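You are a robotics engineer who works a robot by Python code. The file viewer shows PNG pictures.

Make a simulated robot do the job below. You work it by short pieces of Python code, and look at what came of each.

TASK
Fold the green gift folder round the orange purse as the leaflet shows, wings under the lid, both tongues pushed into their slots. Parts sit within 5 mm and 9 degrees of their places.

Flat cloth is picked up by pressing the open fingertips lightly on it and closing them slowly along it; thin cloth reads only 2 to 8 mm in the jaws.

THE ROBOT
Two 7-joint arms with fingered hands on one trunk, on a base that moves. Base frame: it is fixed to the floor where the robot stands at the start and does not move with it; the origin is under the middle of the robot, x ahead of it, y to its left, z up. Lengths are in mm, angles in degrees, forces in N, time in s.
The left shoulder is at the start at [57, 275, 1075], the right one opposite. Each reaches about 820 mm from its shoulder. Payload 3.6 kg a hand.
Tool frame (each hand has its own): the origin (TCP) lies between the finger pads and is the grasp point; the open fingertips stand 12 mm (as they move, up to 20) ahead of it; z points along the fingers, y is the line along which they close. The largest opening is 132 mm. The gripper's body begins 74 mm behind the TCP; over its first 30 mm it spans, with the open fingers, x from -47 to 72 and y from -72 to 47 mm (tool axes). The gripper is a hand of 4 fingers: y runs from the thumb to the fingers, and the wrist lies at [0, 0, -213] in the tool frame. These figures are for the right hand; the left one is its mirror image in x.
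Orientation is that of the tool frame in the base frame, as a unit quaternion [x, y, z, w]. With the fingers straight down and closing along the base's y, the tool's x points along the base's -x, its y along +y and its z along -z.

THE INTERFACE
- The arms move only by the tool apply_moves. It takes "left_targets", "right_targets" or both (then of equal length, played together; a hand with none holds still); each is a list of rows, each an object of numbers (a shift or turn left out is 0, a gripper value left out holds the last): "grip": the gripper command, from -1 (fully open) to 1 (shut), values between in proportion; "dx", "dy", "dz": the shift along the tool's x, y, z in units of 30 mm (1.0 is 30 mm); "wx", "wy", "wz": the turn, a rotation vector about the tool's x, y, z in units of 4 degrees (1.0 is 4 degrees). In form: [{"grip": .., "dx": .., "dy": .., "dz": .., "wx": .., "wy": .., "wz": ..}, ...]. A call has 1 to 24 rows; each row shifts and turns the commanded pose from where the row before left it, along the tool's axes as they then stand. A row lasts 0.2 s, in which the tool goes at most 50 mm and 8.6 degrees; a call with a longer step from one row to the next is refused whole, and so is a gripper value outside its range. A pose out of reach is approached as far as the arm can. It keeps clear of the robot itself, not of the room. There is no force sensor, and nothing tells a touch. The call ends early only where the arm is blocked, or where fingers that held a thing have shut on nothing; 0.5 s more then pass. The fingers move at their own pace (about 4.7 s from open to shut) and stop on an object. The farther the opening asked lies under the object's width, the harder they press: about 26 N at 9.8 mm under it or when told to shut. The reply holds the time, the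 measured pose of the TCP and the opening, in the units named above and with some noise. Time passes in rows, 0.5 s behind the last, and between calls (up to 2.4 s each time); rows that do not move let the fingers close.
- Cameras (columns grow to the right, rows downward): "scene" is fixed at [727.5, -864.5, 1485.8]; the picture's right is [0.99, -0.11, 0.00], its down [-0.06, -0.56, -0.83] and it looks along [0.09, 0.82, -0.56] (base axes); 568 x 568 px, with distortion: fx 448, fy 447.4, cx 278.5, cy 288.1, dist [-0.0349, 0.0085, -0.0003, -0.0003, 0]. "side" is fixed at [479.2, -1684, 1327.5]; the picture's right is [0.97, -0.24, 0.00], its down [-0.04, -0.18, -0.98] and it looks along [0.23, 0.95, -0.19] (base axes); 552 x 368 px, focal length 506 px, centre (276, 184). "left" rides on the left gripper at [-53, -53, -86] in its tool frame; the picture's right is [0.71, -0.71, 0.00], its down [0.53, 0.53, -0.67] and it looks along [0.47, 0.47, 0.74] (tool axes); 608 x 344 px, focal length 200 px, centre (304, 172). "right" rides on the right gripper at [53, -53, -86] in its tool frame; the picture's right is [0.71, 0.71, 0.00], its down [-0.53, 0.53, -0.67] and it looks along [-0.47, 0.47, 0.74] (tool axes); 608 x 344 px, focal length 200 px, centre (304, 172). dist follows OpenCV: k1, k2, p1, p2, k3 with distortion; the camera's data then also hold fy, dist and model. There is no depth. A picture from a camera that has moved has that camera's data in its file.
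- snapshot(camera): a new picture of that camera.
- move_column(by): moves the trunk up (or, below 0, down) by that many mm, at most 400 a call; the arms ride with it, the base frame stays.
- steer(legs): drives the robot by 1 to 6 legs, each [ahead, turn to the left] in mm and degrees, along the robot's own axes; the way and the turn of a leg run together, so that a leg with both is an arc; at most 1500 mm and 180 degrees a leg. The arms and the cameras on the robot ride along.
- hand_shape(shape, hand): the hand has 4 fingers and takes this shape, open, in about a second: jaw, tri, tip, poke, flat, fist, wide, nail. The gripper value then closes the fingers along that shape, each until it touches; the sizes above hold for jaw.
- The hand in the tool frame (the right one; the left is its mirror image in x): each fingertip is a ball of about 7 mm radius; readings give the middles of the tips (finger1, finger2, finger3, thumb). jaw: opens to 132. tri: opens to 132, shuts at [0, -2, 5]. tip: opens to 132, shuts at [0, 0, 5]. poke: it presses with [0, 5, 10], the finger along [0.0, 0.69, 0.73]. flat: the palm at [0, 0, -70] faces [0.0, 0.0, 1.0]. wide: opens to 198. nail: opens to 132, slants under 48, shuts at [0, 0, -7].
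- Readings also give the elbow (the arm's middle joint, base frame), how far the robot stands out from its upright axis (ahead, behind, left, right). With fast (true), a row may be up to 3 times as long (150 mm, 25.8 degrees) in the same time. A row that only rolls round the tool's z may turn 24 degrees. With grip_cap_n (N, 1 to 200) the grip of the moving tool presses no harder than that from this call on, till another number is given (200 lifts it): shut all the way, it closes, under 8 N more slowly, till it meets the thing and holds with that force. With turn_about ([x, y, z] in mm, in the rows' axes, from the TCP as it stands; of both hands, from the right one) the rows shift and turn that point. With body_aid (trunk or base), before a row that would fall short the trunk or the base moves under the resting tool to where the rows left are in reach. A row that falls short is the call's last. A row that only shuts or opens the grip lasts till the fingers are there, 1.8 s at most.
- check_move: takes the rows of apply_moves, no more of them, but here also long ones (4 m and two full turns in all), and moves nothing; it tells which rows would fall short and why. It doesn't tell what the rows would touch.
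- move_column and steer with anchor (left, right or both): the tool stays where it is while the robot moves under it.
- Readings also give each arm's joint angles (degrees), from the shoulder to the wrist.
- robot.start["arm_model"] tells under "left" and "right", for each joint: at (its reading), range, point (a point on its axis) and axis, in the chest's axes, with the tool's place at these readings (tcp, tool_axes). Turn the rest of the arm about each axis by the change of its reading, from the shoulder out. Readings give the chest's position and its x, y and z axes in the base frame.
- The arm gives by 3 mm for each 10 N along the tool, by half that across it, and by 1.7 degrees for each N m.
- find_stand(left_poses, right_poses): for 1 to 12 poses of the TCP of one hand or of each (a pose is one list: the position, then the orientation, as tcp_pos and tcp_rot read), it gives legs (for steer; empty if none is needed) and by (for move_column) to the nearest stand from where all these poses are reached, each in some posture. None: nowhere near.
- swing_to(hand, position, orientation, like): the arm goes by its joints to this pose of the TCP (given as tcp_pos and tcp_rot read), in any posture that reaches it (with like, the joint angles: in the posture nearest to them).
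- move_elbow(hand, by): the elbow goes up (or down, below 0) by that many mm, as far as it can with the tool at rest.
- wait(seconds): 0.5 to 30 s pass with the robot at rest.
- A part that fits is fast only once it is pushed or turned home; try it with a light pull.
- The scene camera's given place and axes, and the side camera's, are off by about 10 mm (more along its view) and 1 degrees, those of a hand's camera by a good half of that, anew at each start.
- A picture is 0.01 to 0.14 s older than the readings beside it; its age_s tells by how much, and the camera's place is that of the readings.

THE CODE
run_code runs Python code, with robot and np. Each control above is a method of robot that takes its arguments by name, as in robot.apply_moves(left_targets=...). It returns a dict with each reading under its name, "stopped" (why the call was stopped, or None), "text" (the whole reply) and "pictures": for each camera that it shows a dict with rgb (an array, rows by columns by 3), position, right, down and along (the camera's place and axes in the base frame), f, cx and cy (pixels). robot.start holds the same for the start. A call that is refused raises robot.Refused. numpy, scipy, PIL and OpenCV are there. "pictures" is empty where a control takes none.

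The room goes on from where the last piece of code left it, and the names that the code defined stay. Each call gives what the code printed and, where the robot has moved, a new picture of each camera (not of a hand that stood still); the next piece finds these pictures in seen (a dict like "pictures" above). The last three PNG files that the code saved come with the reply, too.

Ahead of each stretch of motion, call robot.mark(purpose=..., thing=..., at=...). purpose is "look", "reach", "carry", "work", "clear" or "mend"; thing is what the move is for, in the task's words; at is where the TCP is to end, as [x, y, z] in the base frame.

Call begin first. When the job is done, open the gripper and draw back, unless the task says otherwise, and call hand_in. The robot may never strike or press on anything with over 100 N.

Request:
begin()

```text
The code runs in /workdir/runs/start0.
t: 0.0
left_tcp_pos: [475.4, 281.9, 1130.1]
left_tcp_rot: [0.0, 1.0, -0.001, -0.001]
left_gripper_width: 131.9
left_shape: jaw
left_fingertips: [[-72.2, 0.4, 5.0], [0.2, 72.3, 4.6], [72.5, 0.2, 5.2], [-0.2, -73.4, 4.9]]
left_joint angles: [111.3, 64.6, -66.8, 80.2, -68.2, 115.2, -43.4]
left_elbow: [277.8, 446.0, 1211.8]
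right_tcp_pos: [460.7, -98.4, 1079.2]
right_tcp_rot: [0.0, 1.0, 0.0, -0.001]
right_gripper_width: 131.9
right_shape: jaw
right_fingertips: [[71.3, -0.1, 4.8], [0.0, 72.3, 5.0], [-72.0, -0.2, 5.3], [-0.6, -73.2, 5.2]]
right_joint angles: [104.5, 38.3, -53.0, 82.1, 103.0, -115.2, -18.3]
right_elbow: [352.5, -333.8, 1168.5]
trunk travel left (down, up): [-328.0, 348.0]
robot x, y, heading: [-0.3, 0.6, 0.3]
stands out: [556.0, 250.0, 516.0, 407.0]
chest position: [16.8, 1.3, 1051.1]
chest axes: [[0.997, 0.0, -0.0769], [0.0, 1.0, 0.0], [0.0769, 0.0, 0.997]]
at 0 s; pictures: scene, right, left, side
```

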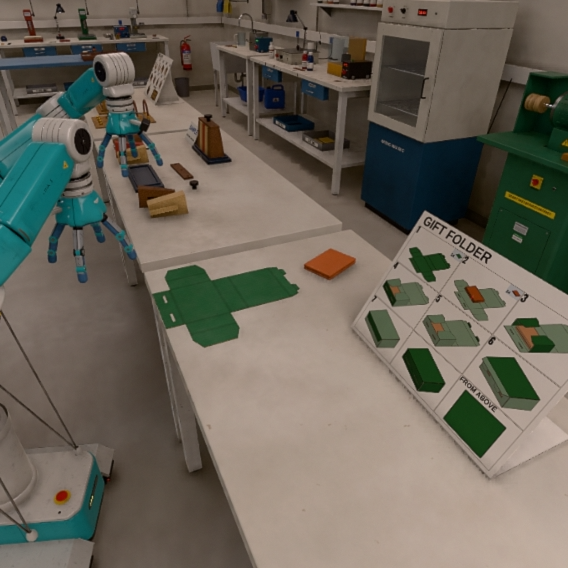

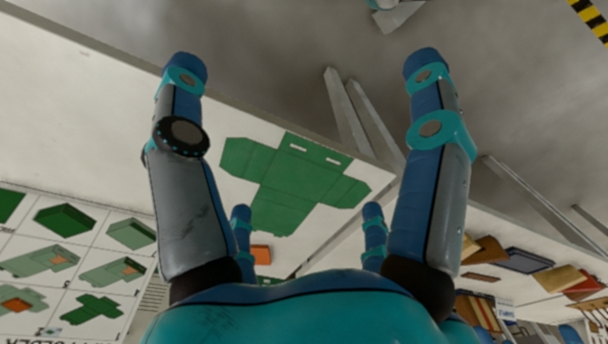

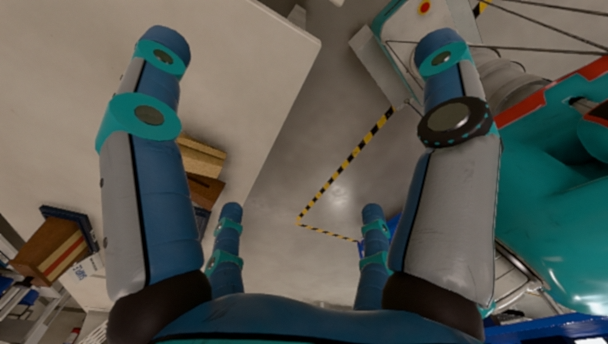

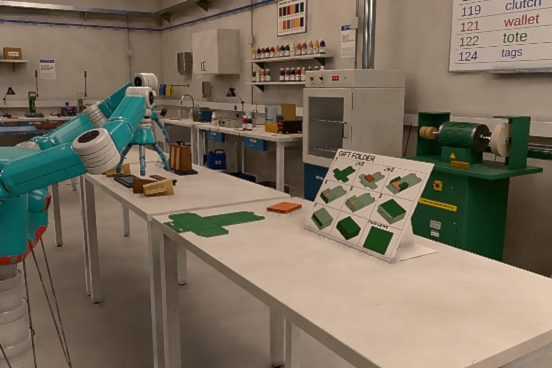

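```python
from PIL import Image
import cv2, json
S=robot.start
print({k:(v if k not in('pictures','text') else None) for k,v in S.items()})
P=S['pictures']
for k,p in P.items(): print(k,{a:b for a,b in p.items() if a!='rgb'}, p['rgb'].shape)
def crop(p,box,s,name):
    im=Image.fromarray(p['rgb'] if isinstance(p,dict) else p).crop(box)
    im=im.resize((int(im.width*s),int(im.height*s)),Image.LANCZOS); im.save(name)
crop(P['scene'],(345,200,568,485),4.5,'a.png')
crop(P['scene'],(135,230,375,365),5,'b.png')
crop(P['right'],(0,110,400,344),3.5,'c.png')
```

```text
{'stopped': None, 'text': None, 't': 0.0, 'left_tcp_pos': [475.4, 281.9, 1130.1], 'left_tcp_rot': [0.0, 1.0, -0.001, -0.001], 'left_gripper_width': 131.9, 'left_shape': 'jaw', 'left_fingertips': [[-72.2, 0.4, 5.0], [0.2, 72.3, 4.6], [72.5, 0.2, 5.2], [-0.2, -73.4, 4.9]], 'left_joint angles': [111.3, 64.6, -66.8, 80.2, -68.2, 115.2, -43.4], 'left_elbow': [277.8, 446.0, 1211.8], 'right_tcp_pos': [460.7, -98.4, 1079.2], 'right_tcp_rot': [0.0, 1.0, 0.0, -0.001], 'right_gripper_width': 131.9, 'right_shape': 'jaw', 'right_fingertips': [[71.3, -0.1, 4.8], [0.0, 72.3, 5.0], [-72.0, -0.2, 5.3], [-0.6, -73.2, 5.2]], 'right_joint angles': [104.5, 38.3, -53.0, 82.1, 103.0, -115.2, -18.3], 'right_elbow': [352.5, -333.8, 1168.5], 'trunk travel left (down, up)': [-328.0, 348.0], 'robot x, y, heading': [-0.3, 0.6, 0.3], 'stands out': [556.0, 250.0, 516.0, 407.0], 'chest position': [16.8, 1.3, 1051.1], 'chest axes': [[0.997, 0.0, -0.0769], [0.0, 1.0, 0.0], [0.0769, 0.0, 0.997]], 'pictures': None, 'arm_model': {'left': {'at': [111.31, 64.57, -66.84, 80.18, -68.22, 115.22, -43.42], 'range': [[-66.0, 170.0], [-23.0, 147.0], [-147.0, 147.0], [2.0, 144.0], [-164.0, 164.0], [-115.0, 115.0], [-172.0, 172.0]], 'point': [[18.8, 214.6, 1.4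], [37.5, 274.5, 27.6], [96.5, 333.5, 70.1], [248.4, 448.5, 180.8], [318.2, 409.9, 235.4], [433.2, 281.3, 328.0], [437.4, 281.3, 273.1]], 'axis': [[0.0003, -0.9553, -0.2955], [-0.3644, -0.2753, 0.8896], [-0.6303, -0.6303, -0.4532], [0.6046, -0.0323, -0.7959], [-0.5873, 0.6569, -0.4728], [0.724, 0.6875, 0.0558], [-0.077, 0.0002, 0.997]], 'slides': [False, False, False, False, False, False, False], 'tcp': [449.6, 281.3, 115.7], 'tool_axes': [[-0.997, -0.0002, -0.077], [-0.0002, 1.0, -0.0002], [0.077, -0.0002, -0.997]]}, 'right': {'at': [104.48, 38.29, -53.02, 82.12, 102.98, -115.21, -18.28], 'range': [[-66.0, 170.0], [-23.0, 147.0], [-147.0, 147.0], [2.0, 144.0], [-164.0, 164.0], [-115.0, 115.0], [-172.0, 172.0]], 'point': [[18.8, -214.6, 1.4], [38.2, -275.2, 25.5], [122.7, -301.0, 56.4], [323.7, -334.6, 140.3], [372.3, -267.0, 189.4], [421.3, -98.8, 276.8], [425.5, -98.8, 222.0]], 'axis': [[-0.0003, -0.9553, 0.2955], [0.2511, -0.2861, -0.9247], [0.9029, -0.275, 0.3303], [-0.4104, -0.3237, 0.8525], [0.2502, 0.8591, 0.4466], [0.9467, -0.3137, 0.0732], [0.0771, 0.0, -0.997]], 'slides': [False, False, False, False, False, False, False], 'tcp': [437.7, -98.8, 64.6], 'tool_axes': [[-0.997, 0.0, -0.0771], [0.0, 1.0, 0.0], [0.0771, 0.0, -0.997]]}}}
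scene {'position': array([ 727.5, -864.5, 1485.8]), 'right': array([ 0.9943, -0.1064,  0.    ]), 'down': array([-0.0596, -0.5569, -0.8284]), 'along': array([ 0.0882,  0.8237, -0.5601]), 'f': 448.0, 'cx': 278.5, 'cy': 288.1, 'fy': 447.4, 'dist': array([-0.0349,  0.0085, -0.0003, -0.0003,  0.    ]), 'model': 'radial', 'age_s': 0.063} (568, 568, 3)
right {'position': array([ 406.9, -152. , 1166. ]), 'right': array([-7.063e-01,  7.079e-01, -3.000e-04]), 'down': array([0.5274, 0.5265, 0.6668]), 'along': array([ 0.4722,  0.4708, -0.7452]), 'f': 199.7, 'cx': 304.0, 'cy': 172.0, 'age_s': 0.028} (344, 608, 3)
left {'position': array([ 529. ,  228.4, 1215.7]), 'right': array([-0.7074, -0.7068,  0.0023]), 'down': array([-0.5249,  0.5276,  0.6679]), 'along': array([-0.4732,  0.4714, -0.7442]), 'f': 199.7, 'cx': 304.0, 'cy': 172.0, 'age_s': 0.024} (344, 608, 3)
side {'position': array([  479.2, -1684. ,  1327.5]), 'right': array([ 0.9717, -0.2361,  0.    ]), 'down': array([-0.0449, -0.1846, -0.9818]), 'along': array([ 0.2318,  0.954 , -0.19  ]), 'f': 505.5, 'cx': 276.0, 'cy': 184.0, 'age_s': 0.048} (368, 552, 3)
at 0 s; pictures: a.png, b.png, c.png
```

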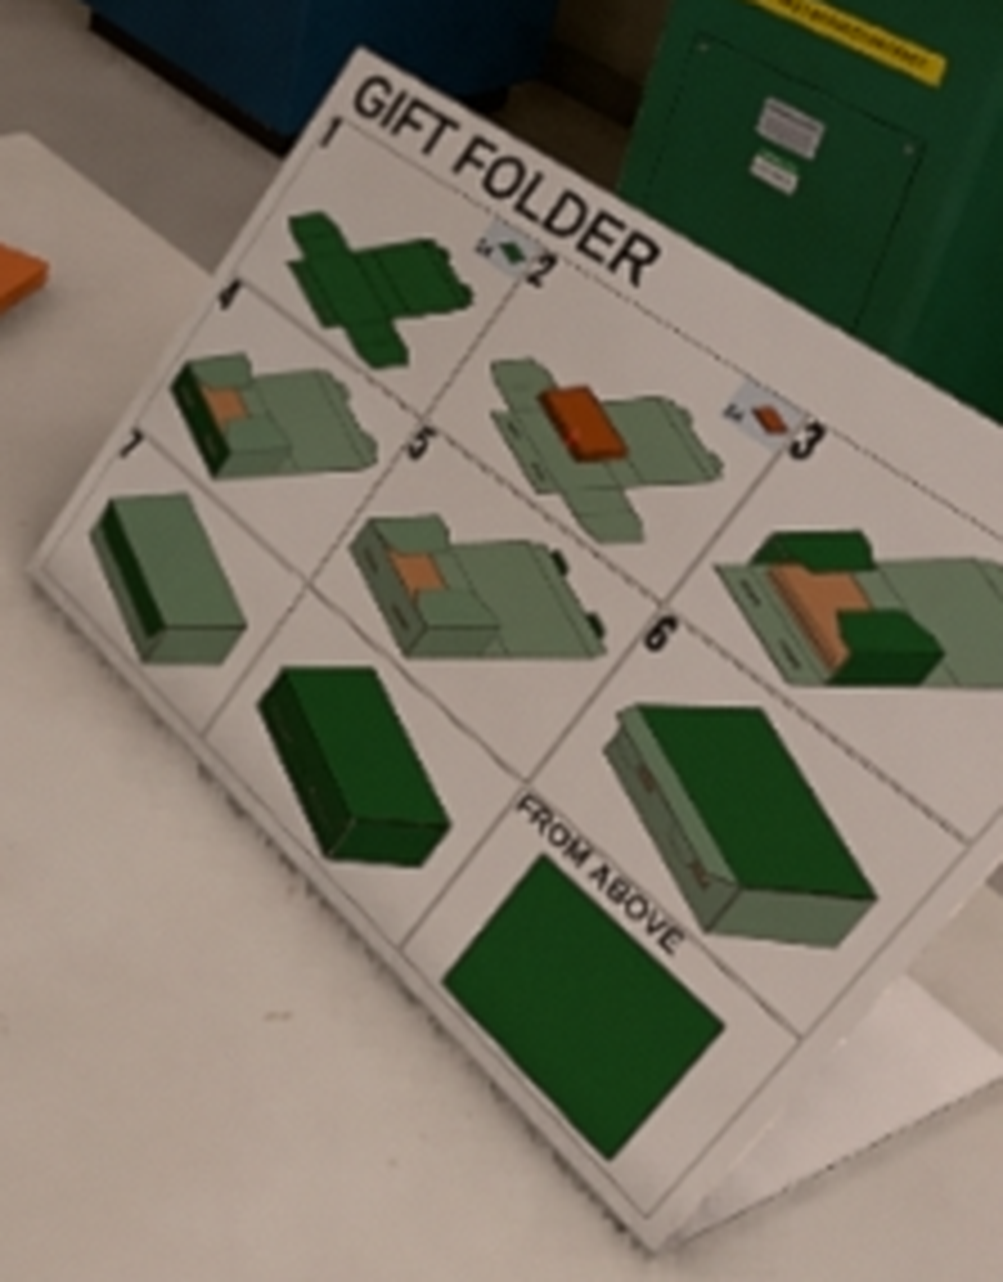

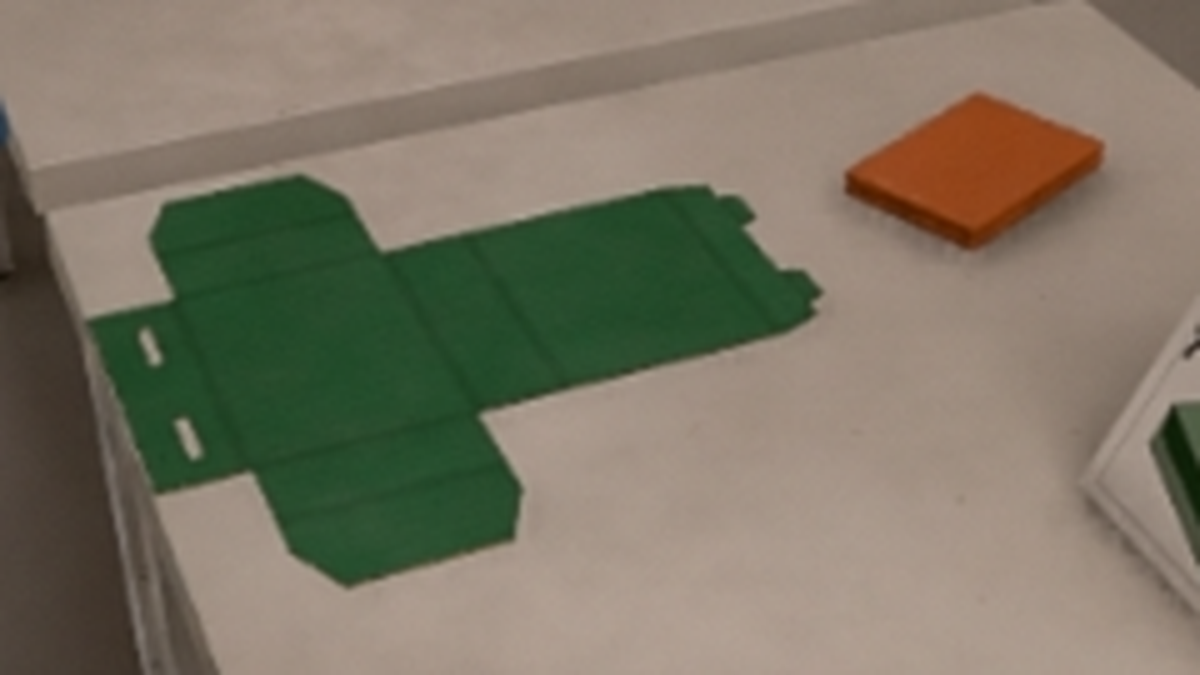

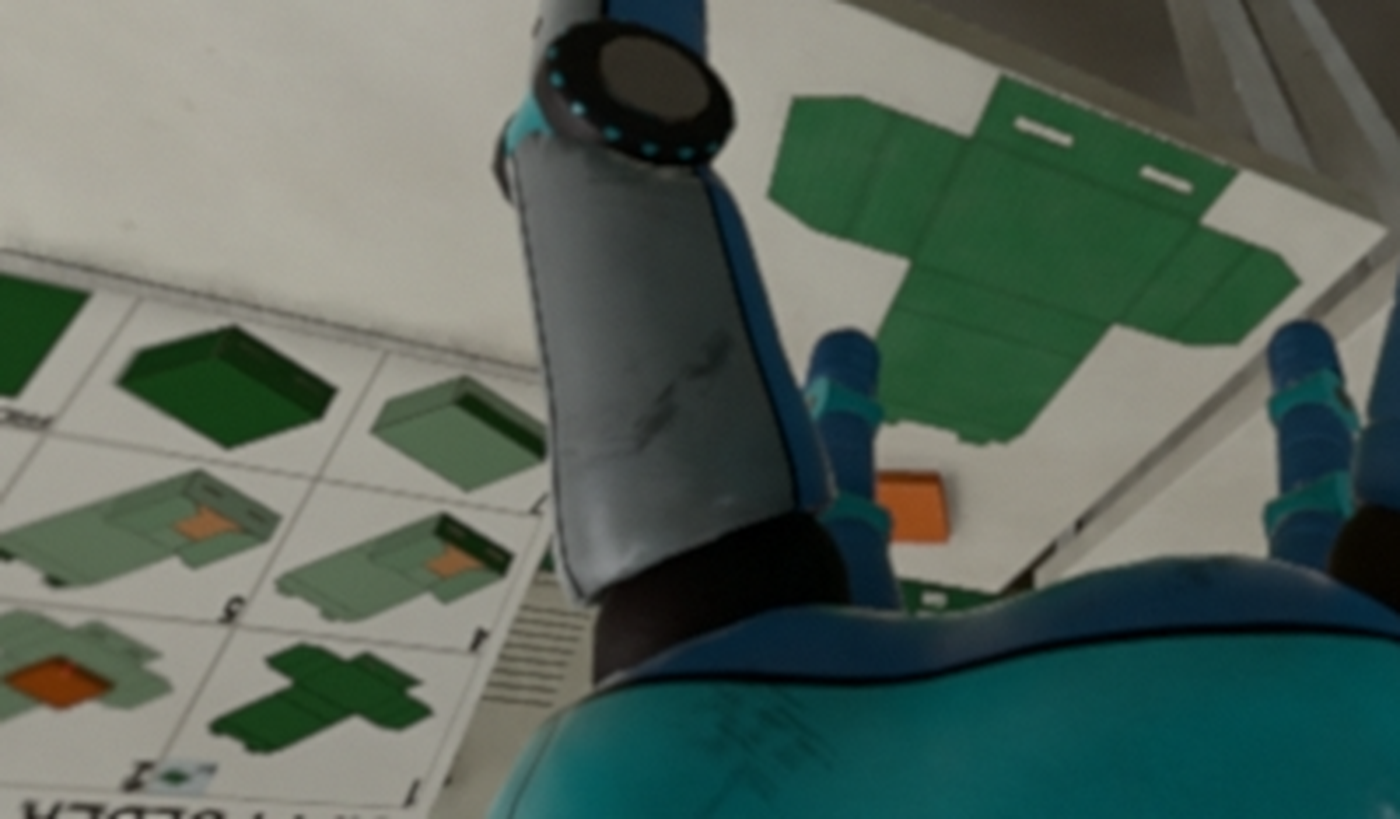

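```python
def snap(cam,n=1):
    acc=None
    for i in range(n):
        r=robot.snapshot(camera=cam); p=r['pictures'][cam]
        acc=p['rgb'].astype(float) if acc is None else acc+p['rgb']
    p=dict(p); p['rgbf']=acc/n; p['rgb']=np.clip(acc/n+.5,0,255).astype(np.uint8); p['t']=r.get('t'); return p
sc0=snap('scene',8); sd0=snap('side',8); rt0=snap('right',8)
print(sc0['t'],sd0['t'],rt0['t'])
src=np.float32([[345+360/4.5,200+47/4.5],[345+1240/4.5,200+530/4.5],[345+655/4.5,200+1255/4.5],[345+27/4.5,200+570/4.5]])
# use grid corners to rectify
src=np.float32([[345+360/4.5,200+47/4.5],[345+803/4.5,200+1037/4.5],[345+655/4.5,200+1255/4.5],[345+27/4.5,200+570/4.5]])
crop(sc0,(345,200,568,485),5,'a.png')
crop(sd0,(295,140,445,270),8,'b.png')
crop(sd0,(140,185,320,250),7,'c.png')
```

```text
None None None
at 0 s; pictures: a.png, b.png, c.png
```

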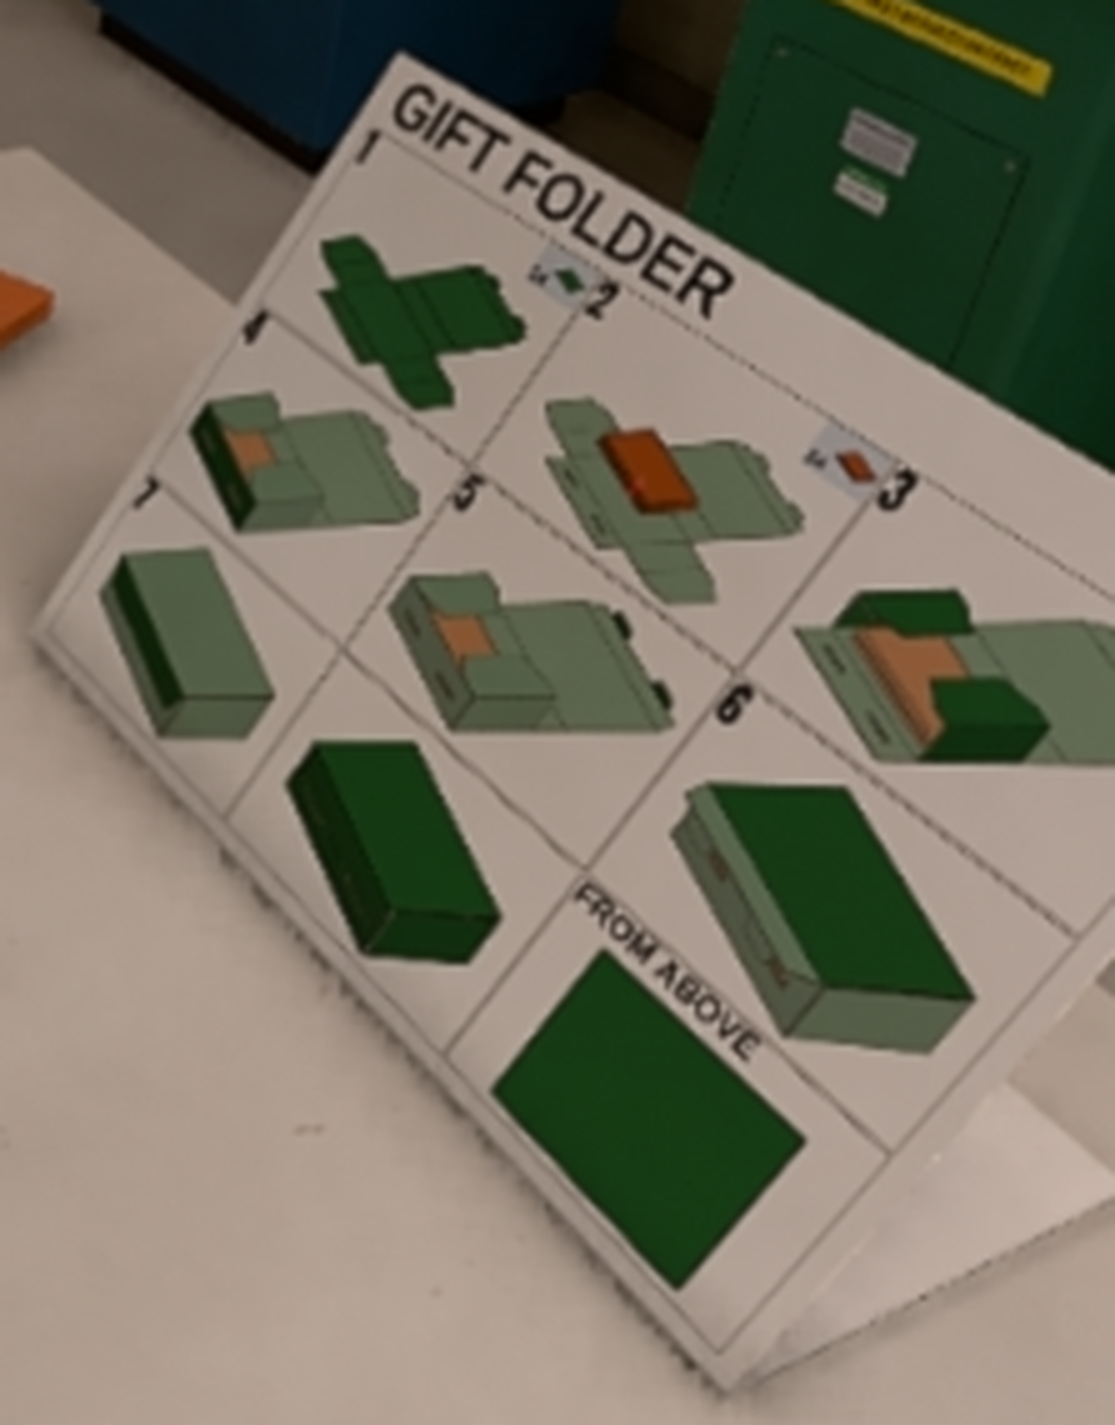

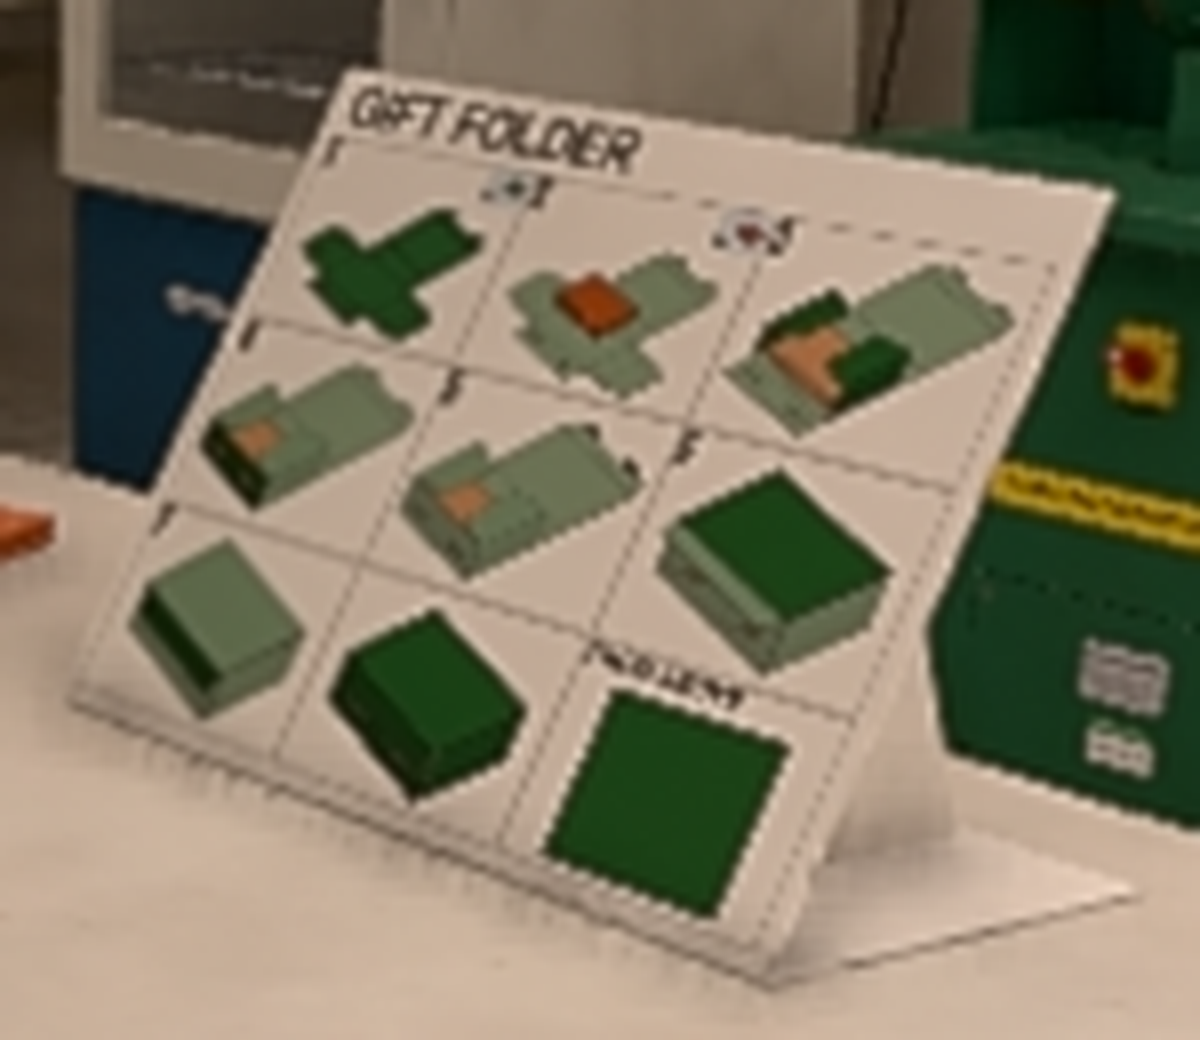

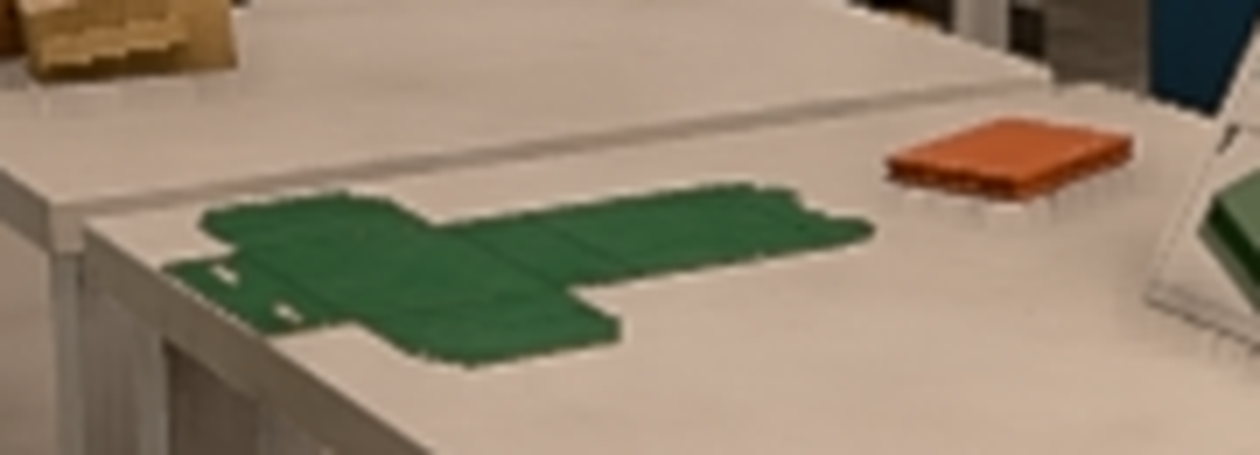

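```python
from scipy.spatial.transform import Rotation as Rot
from scipy.optimize import least_squares
np.set_printoptions(precision=2,suppress=True,linewidth=160)
def camR(p):
    M=np.array([p['right'],p['down'],p['along']],float).T
    u,_,vt=np.linalg.svd(M); return u@vt
def Kd(p):
    K=np.array([[p['f'],0,p['cx']],[0,p.get('fy',p['f']),p['cy']],[0,0,1.]]); return K,np.array(p.get('dist',np.zeros(5)),float)
# pixel coords: continuous, with the picture spanning 0..W (corner convention)
def ray(p,uv):
    K,d=Kd(p); n=cv2.undistortPoints(np.array(uv,float).reshape(-1,1,2),K,d).reshape(-1,2)
    v=np.c_[n,np.ones(len(n))]@camR(p).T; return v/np.linalg.norm(v,axis=1)[:,None]
def proj(p,X):
    X=np.array(X,float).reshape(-1,3); K,d=Kd(p); c=(X-p['position'])@camR(p)
    x=c[:,0]/c[:,2]; y=c[:,1]/c[:,2]; r2=x*x+y*y; k=1+d[0]*r2+d[1]*r2*r2
    xd=x*k+2*d[2]*x*y+d[3]*(r2+2*x*x); yd=y*k+d[2]*(r2+2*y*y)+2*d[3]*x*y
    return np.c_[K[0,0]*xd+K[0,2],K[1,1]*yd+K[1,2]]
def onz(p,uv,z):
    v=ray(p,uv); t=(z-p['position'][2])/v[:,2]; return p['position']+v*t[:,None]
def tri(obs):
    A=np.zeros((3,3));b=np.zeros(3)
    for p,uv in obs:
        v=ray(p,uv)[0]; M=np.eye(3)-np.outer(v,v); A+=M;b+=M@p['position']
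    X=np.linalg.solve(A,b); return X,[np.round(proj(p,X)[0]-uv,1) for p,uv in obs]
fs=lambda x,y:np.array([135+x/5,230+y/5]); fr=lambda x,y:np.array([x/3.5,110+y/3.5]); fd=lambda x,y:np.array([140+x/7,185+y/7])
pts={'frontL':(fs(86,321),fr(1240,171),fd(160,266)),'frontR':(fs(158,494),fr(1003,73),fd(262,335)),
'baseFL':(fs(174,300),fr(1201,222),None),'baseFR':(fs(252,470),fr(972,136),fd(355,322)),'baseBR':(fs(479,412),fr(909,260),fd(572,288)),'baseBL':(fs(382,253),fr(1114,323),fd(432,227)),
'wingR1':(fs(348,587),fr(793,97),fd(470,366)),'wingR2':(fs(514,539),fr(768,196),fd(620,338)),'tabcorner':(fs(46,213),fr(1388,231),fd(85,220))}
for k,(a,b,c) in pts.items():
    o=[(sc0,a),(rt0,b)]
    print(k,*tri(o), tri(o+[(sd0,c)]) if c is not None else '')
src=np.float32([[345+400/5,200+52/5],[345+888/5,200+1155/5],[345+728/5,200+1395/5],[345+30/5,200+635/5]])
# leaflet: grid corners
g=np.float32([[345+378/5,200+128/5],[345+897/5,200+460/5],[345+718/5,200+1352/5],[345+50/5,200+632/5]])
H=cv2.getPerspectiveTransform(g,np.float32([[20,100],[1020,100],[1520,1150],[20,1150]]))
Image.fromarray(cv2.warpPerspective(sc0['rgb'],H,(1540,1170),flags=cv2.INTER_CUBIC)).save('a.png')
```

```text
frontL [510.52  96.7  840.89] [array([ 0.9, -1.4]), array([ 0.1, -2.1])] (array([506.15,  89.64, 849.56]), [array([-1.7, -2.6]), array([ 0.6, -2.7]), array([2.2, 0.7])])
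frontR [560.66 -43.65 837.73] [array([ 1.4, -1.6]), array([ 0.2, -2.7])] (array([553.19, -48.36, 848.5 ]), [array([-2.8, -3.8]), array([ 0.6, -3.9]), array([3.4, 1.1])])
baseFL [552.43 114.01 839.19] [array([ 0.8, -1.5]), array([-0.1, -1.9])] 
baseFR [602.48 -30.05 838.44] [array([ 1.3, -1.9]), array([ 0.1, -2.7])] (array([595.51, -34.6 , 848.19]), [array([-2.3, -3.8]), array([ 0.1, -3.4]), array([2.7, 1.1])])
baseBR [707.55   3.75 839.17] [array([ 1. , -2.1]), array([-0.1, -2.4])] (array([701.05,  -0.8 , 848.  ]), [array([-2. , -3.8]), array([-0.7, -2.1]), array([1.7, 1.2])])
baseBL [657.76 148.34 838.77] [array([ 0.5, -1.5]), array([-0.2, -1.6])] (array([649.55, 139.48, 848.31]), [array([-3. , -2.5]), array([ 0. , -1.8]), array([2.7, 0.7])])
wingR1 [ 649.96 -115.58  838.42] [array([ 1.8, -2.4]), array([ 0. , -3.5])] (array([ 642.01, -117.7 ,  847.43]), [array([-2.3, -4.7]), array([-0.2, -4.3]), array([3. , 1.2])])
wingR2 [722.28 -90.16 838.61] [array([ 1.5, -2.7]), array([-0.1, -3.2])] (array([713.84, -92.92, 847.93]), [array([-2.5, -4.8]), array([-0.6, -3.3]), array([2.6, 1.3])])
tabcorner [474.28 205.14 839.43] [array([ 0.5, -1. ]), array([-0.1, -1.4])] (array([470.34, 194.98, 848.92]), [array([-2.1, -1.9]), array([ 0.8, -1.8]), array([2.4, 0.7])])
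at 0 s; pictures: a.png
```

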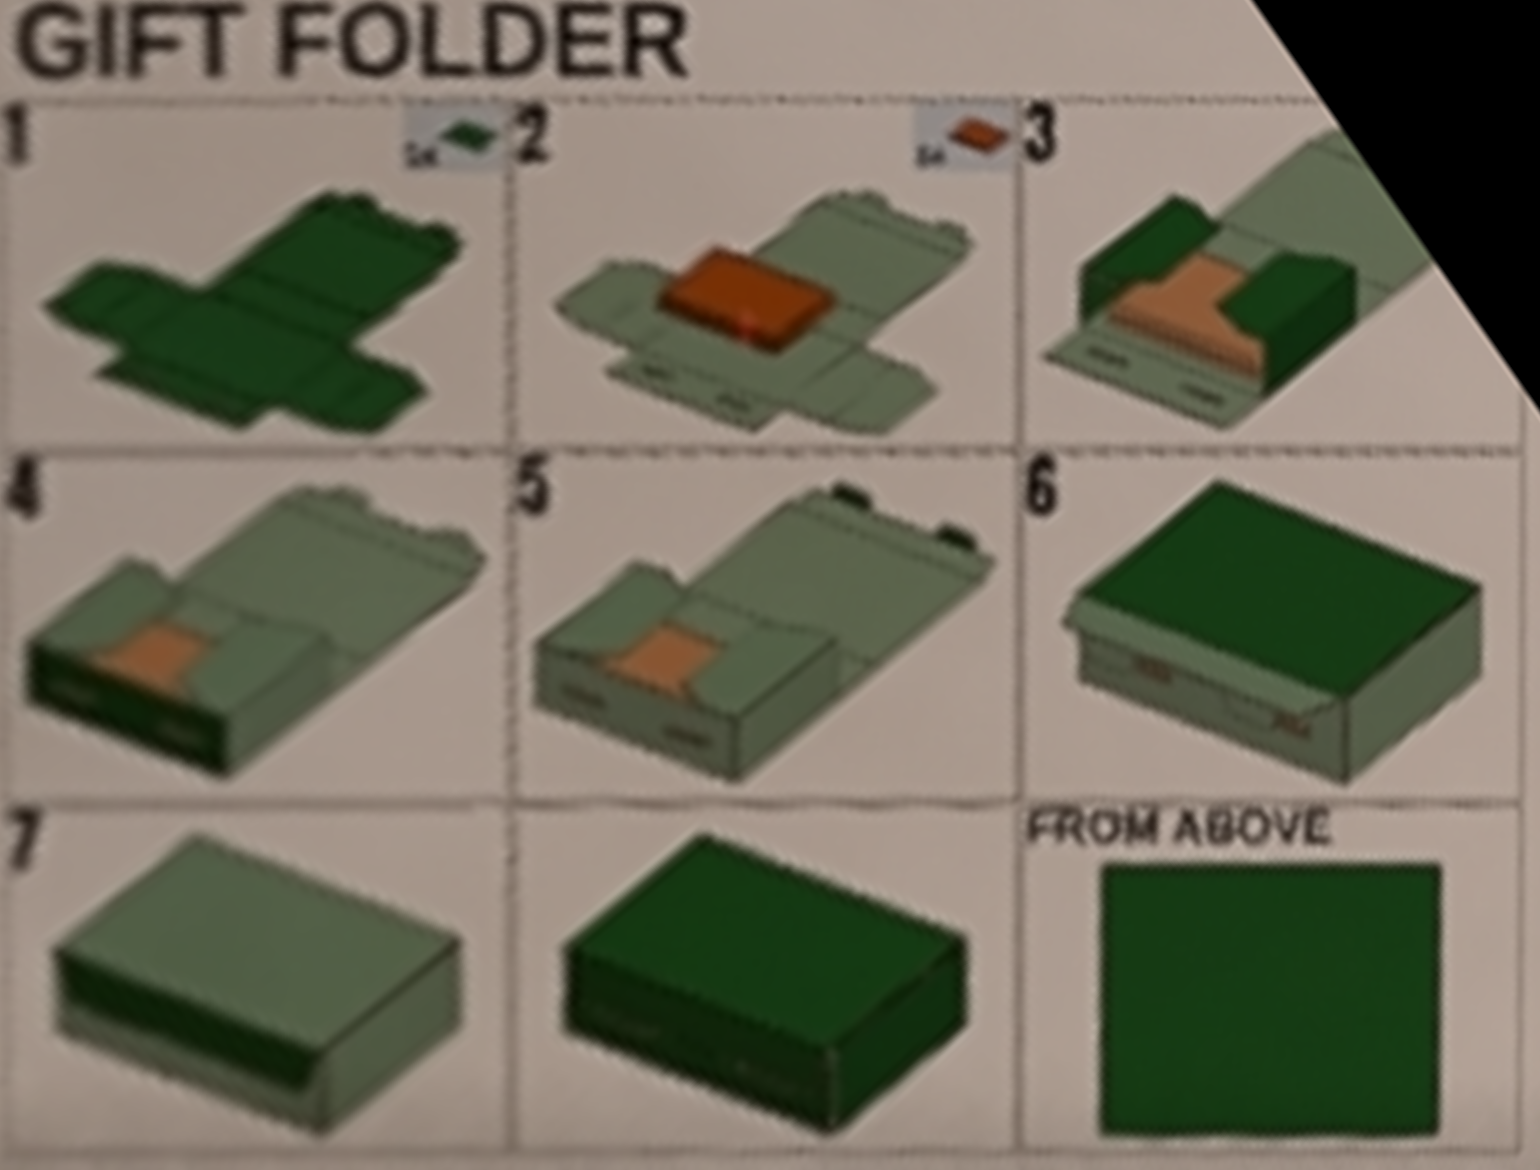

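```python
def ortho(p,O,ex,ey,ur,vr,s,grid=10,name=None,gain=1.0):
    # image: columns along ex, rows along -ey
    us=np.arange(ur[0],ur[1],1/s)+.5/s; vs=np.arange(vr[1],vr[0],-1/s)-.5/s
    U,V=np.meshgrid(us,vs); X=np.array(O)+U[...,None]*ex+V[...,None]*ey
    uv=proj(p,X.reshape(-1,3)).reshape(U.shape+(2,)).astype(np.float32)-0.5
    im=cv2.remap(np.asarray(p.get('rgbf',p['rgb']),np.float32),uv[...,0],uv[...,1],cv2.INTER_CUBIC)
    raw=im.copy()
    im=np.clip(im*gain,0,255).astype(np.uint8)
    if grid:
        ov=im.copy()
        for u in range(int(np.ceil(ur[0]/grid))*grid,int(ur[1]),grid):
            x=int((u-ur[0])*s); cv2.line(ov,(x,0),(x,im.shape[0]),(255,255,0) if u%(5*grid)==0 else (255,255,255),1)
        for v in range(int(np.ceil(vr[0]/grid))*grid,int(vr[1]),grid):
            y=int((vr[1]-v)*s); cv2.line(ov,(0,y),(im.shape[1],y),(255,255,0) if v%(5*grid)==0 else (255,255,255),1)
        im=cv2.addWeighted(im,.75,ov,.25,0)
        for u in range(int(np.ceil(ur[0]/grid/5))*grid*5,int(ur[1]),grid*5): cv2.putText(im,str(u),(int((u-ur[0])*s)+2,14),0,.5,(0,0,255),1)
        for v in range(int(np.ceil(vr[0]/grid/5))*grid*5,int(vr[1]),grid*5): cv2.putText(im,str(v),(2,int((vr[1]-v)*s)-2),0,.5,(0,0,255),1)
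    if name: Image.fromarray(im).save(name)
    return raw
a=np.radians(18.6); EU=np.array([np.cos(a),np.sin(a),0]); EV=np.array([-np.sin(a),np.cos(a),0]); EZ=np.array([0,0,1.])
O=np.array([630,59,839.])
ortho(sc0,O,EU,EV,(-130,470),(-220,260),2.5,name='a.png',gain=1.5)
ortho(rt0,O,EU,EV,(-130,470),(-220,260),2.5,name='b.png',gain=1.3);
```

```text
at 0 s; pictures: a.png, b.png
```

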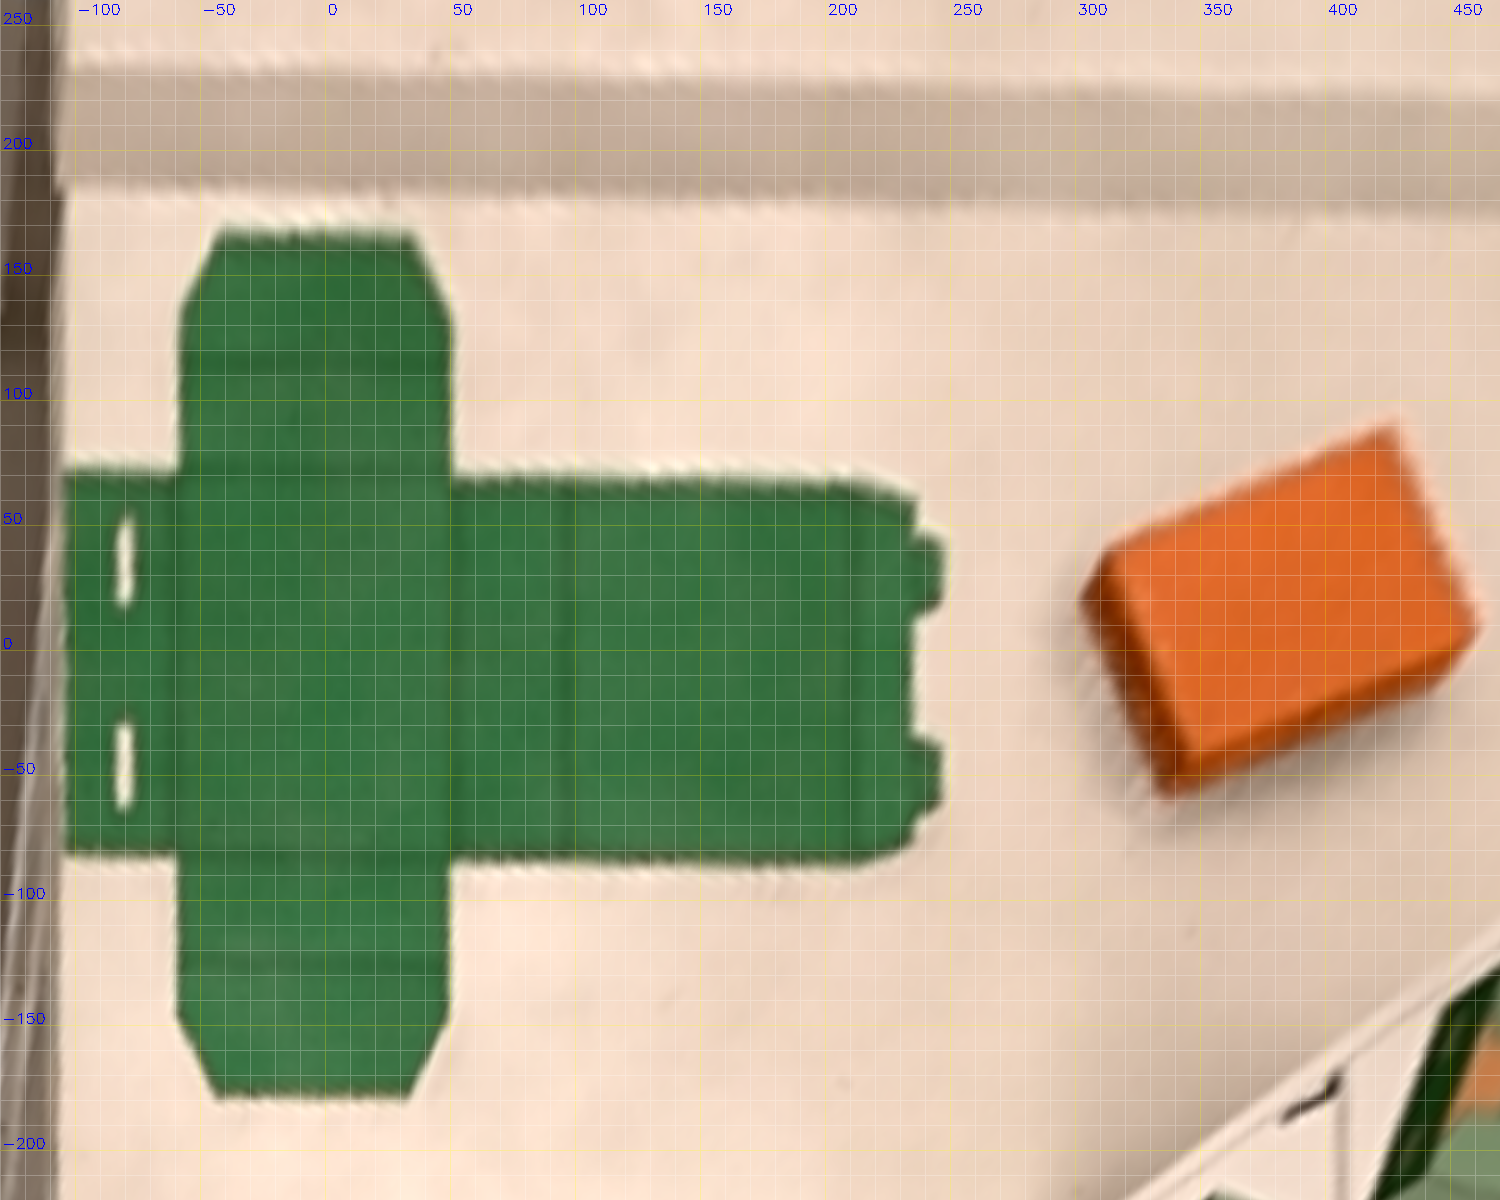

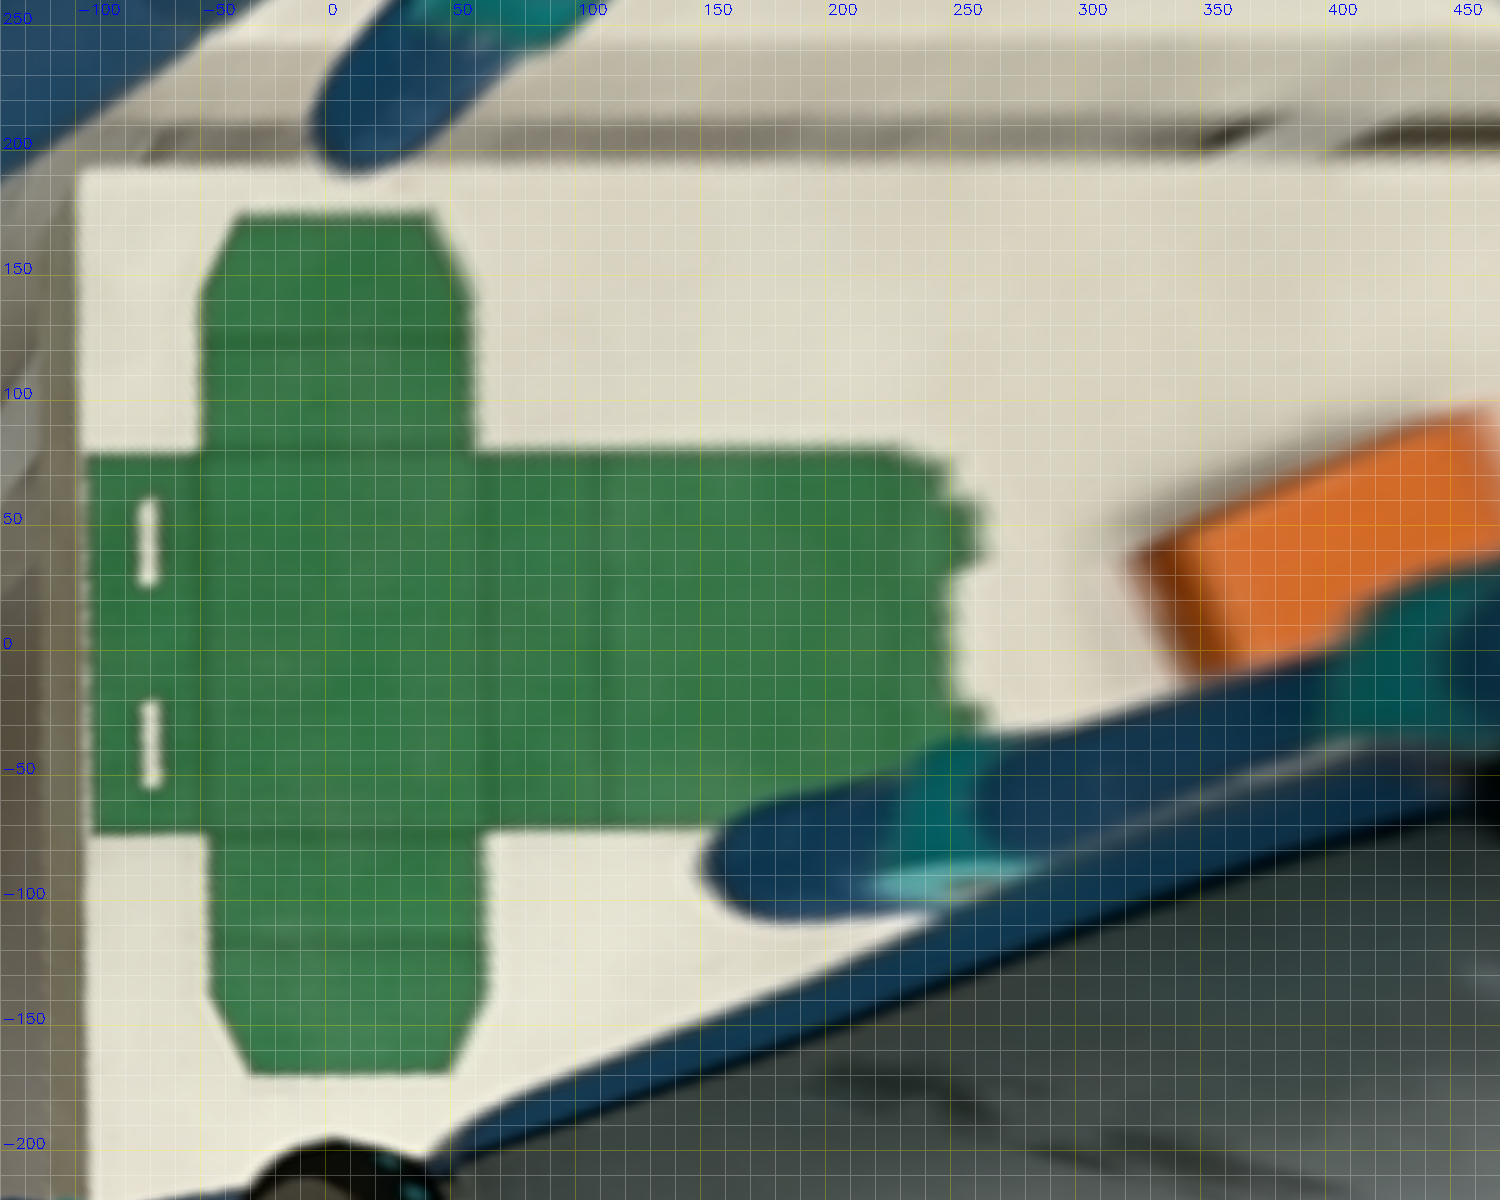

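```python
def W(u,v,h=0): return O+u*EU+v*EV+h*EZ
def down(yaw):
    return (Rot.from_euler('z',yaw,degrees=True)*Rot.from_quat([0,1,0,0]))
pc=W(378,8,12); print(pc)
for yaw in (41,-49):
    q=list(down(yaw).as_quat())
    for h in ('left','right'):
        try:
            r=robot.find_stand(**{h+'_poses':[list(pc)+q]}); print(h,yaw,{k:v for k,v in r.items() if k!='pictures'})
        except Exception as e: print(e)
print('table corners',[( (x-O)@EU,(x-O)@EV) for x in onz(sc0,[[351,230],[144,272.6],[254,566]],839)])
print('base', onz(sc0,[[112,450],[97,445],[93,542],[100,470]],100),onz(sc0,[[112,450],[97,445],[93,542],[100,470]],250))
crop(sc0,(0,280,220,568),4,'a.png'); crop(sd0,(0,60,240,368),4,'b.png'); crop(sc0,(20,40,180,300),5,'c.png')
```

```text
[985.7  187.15 851.  ]
left 41 {'stopped': None, 'text': 'legs: [[0.0, -23.2], [571.2, 0.0], [0.0, 23.2]]\nby: 100.0', 'legs': [[0.0, -23.2], [571.2, 0.0], [0.0, 23.2]], 'by': 100.0}
right 41 {'stopped': None, 'text': 'legs: [[225.0, 0.0], [0.0, 90.0]]\nby: 0.0', 'legs': [[225.0, 0.0], [0.0, 90.0]], 'by': 0.0}
left -49 {'stopped': None, 'text': 'legs: [[0.0, -23.2], [571.2, 0.0], [0.0, 23.2]]\nby: 100.0', 'legs': [[0.0, -23.2], [571.2, 0.0], [0.0, 23.2]], 'by': 100.0}
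right -49 {'stopped': None, 'text': 'legs: [[225.0, 0.0], [0.0, 90.0]]\nby: 0.0', 'legs': [[225.0, 0.0], [0.0, 90.0]], 'by': 0.0}
table corners [(np.float64(547.0598882094971), np.float64(167.40007127106026)), (np.float64(-103.6515533713782), np.float64(184.4385810276668)), (np.float64(-113.20645460787122), np.float64(-633.9942209993872))]
base [[ 235.33  196.11  100.  ]
 [ 176.22  223.41  100.  ]
 [ 241.06 -133.71  100.  ]
 [ 209.49  116.66  100.  ]] [[ 288.6    81.31  250.  ]
 [ 235.89  105.66  250.  ]
 [ 293.71 -212.81  250.  ]
 [ 265.56   10.46  250.  ]]
at 0 s; pictures: scene, side, a.png, b.png, c.png
```

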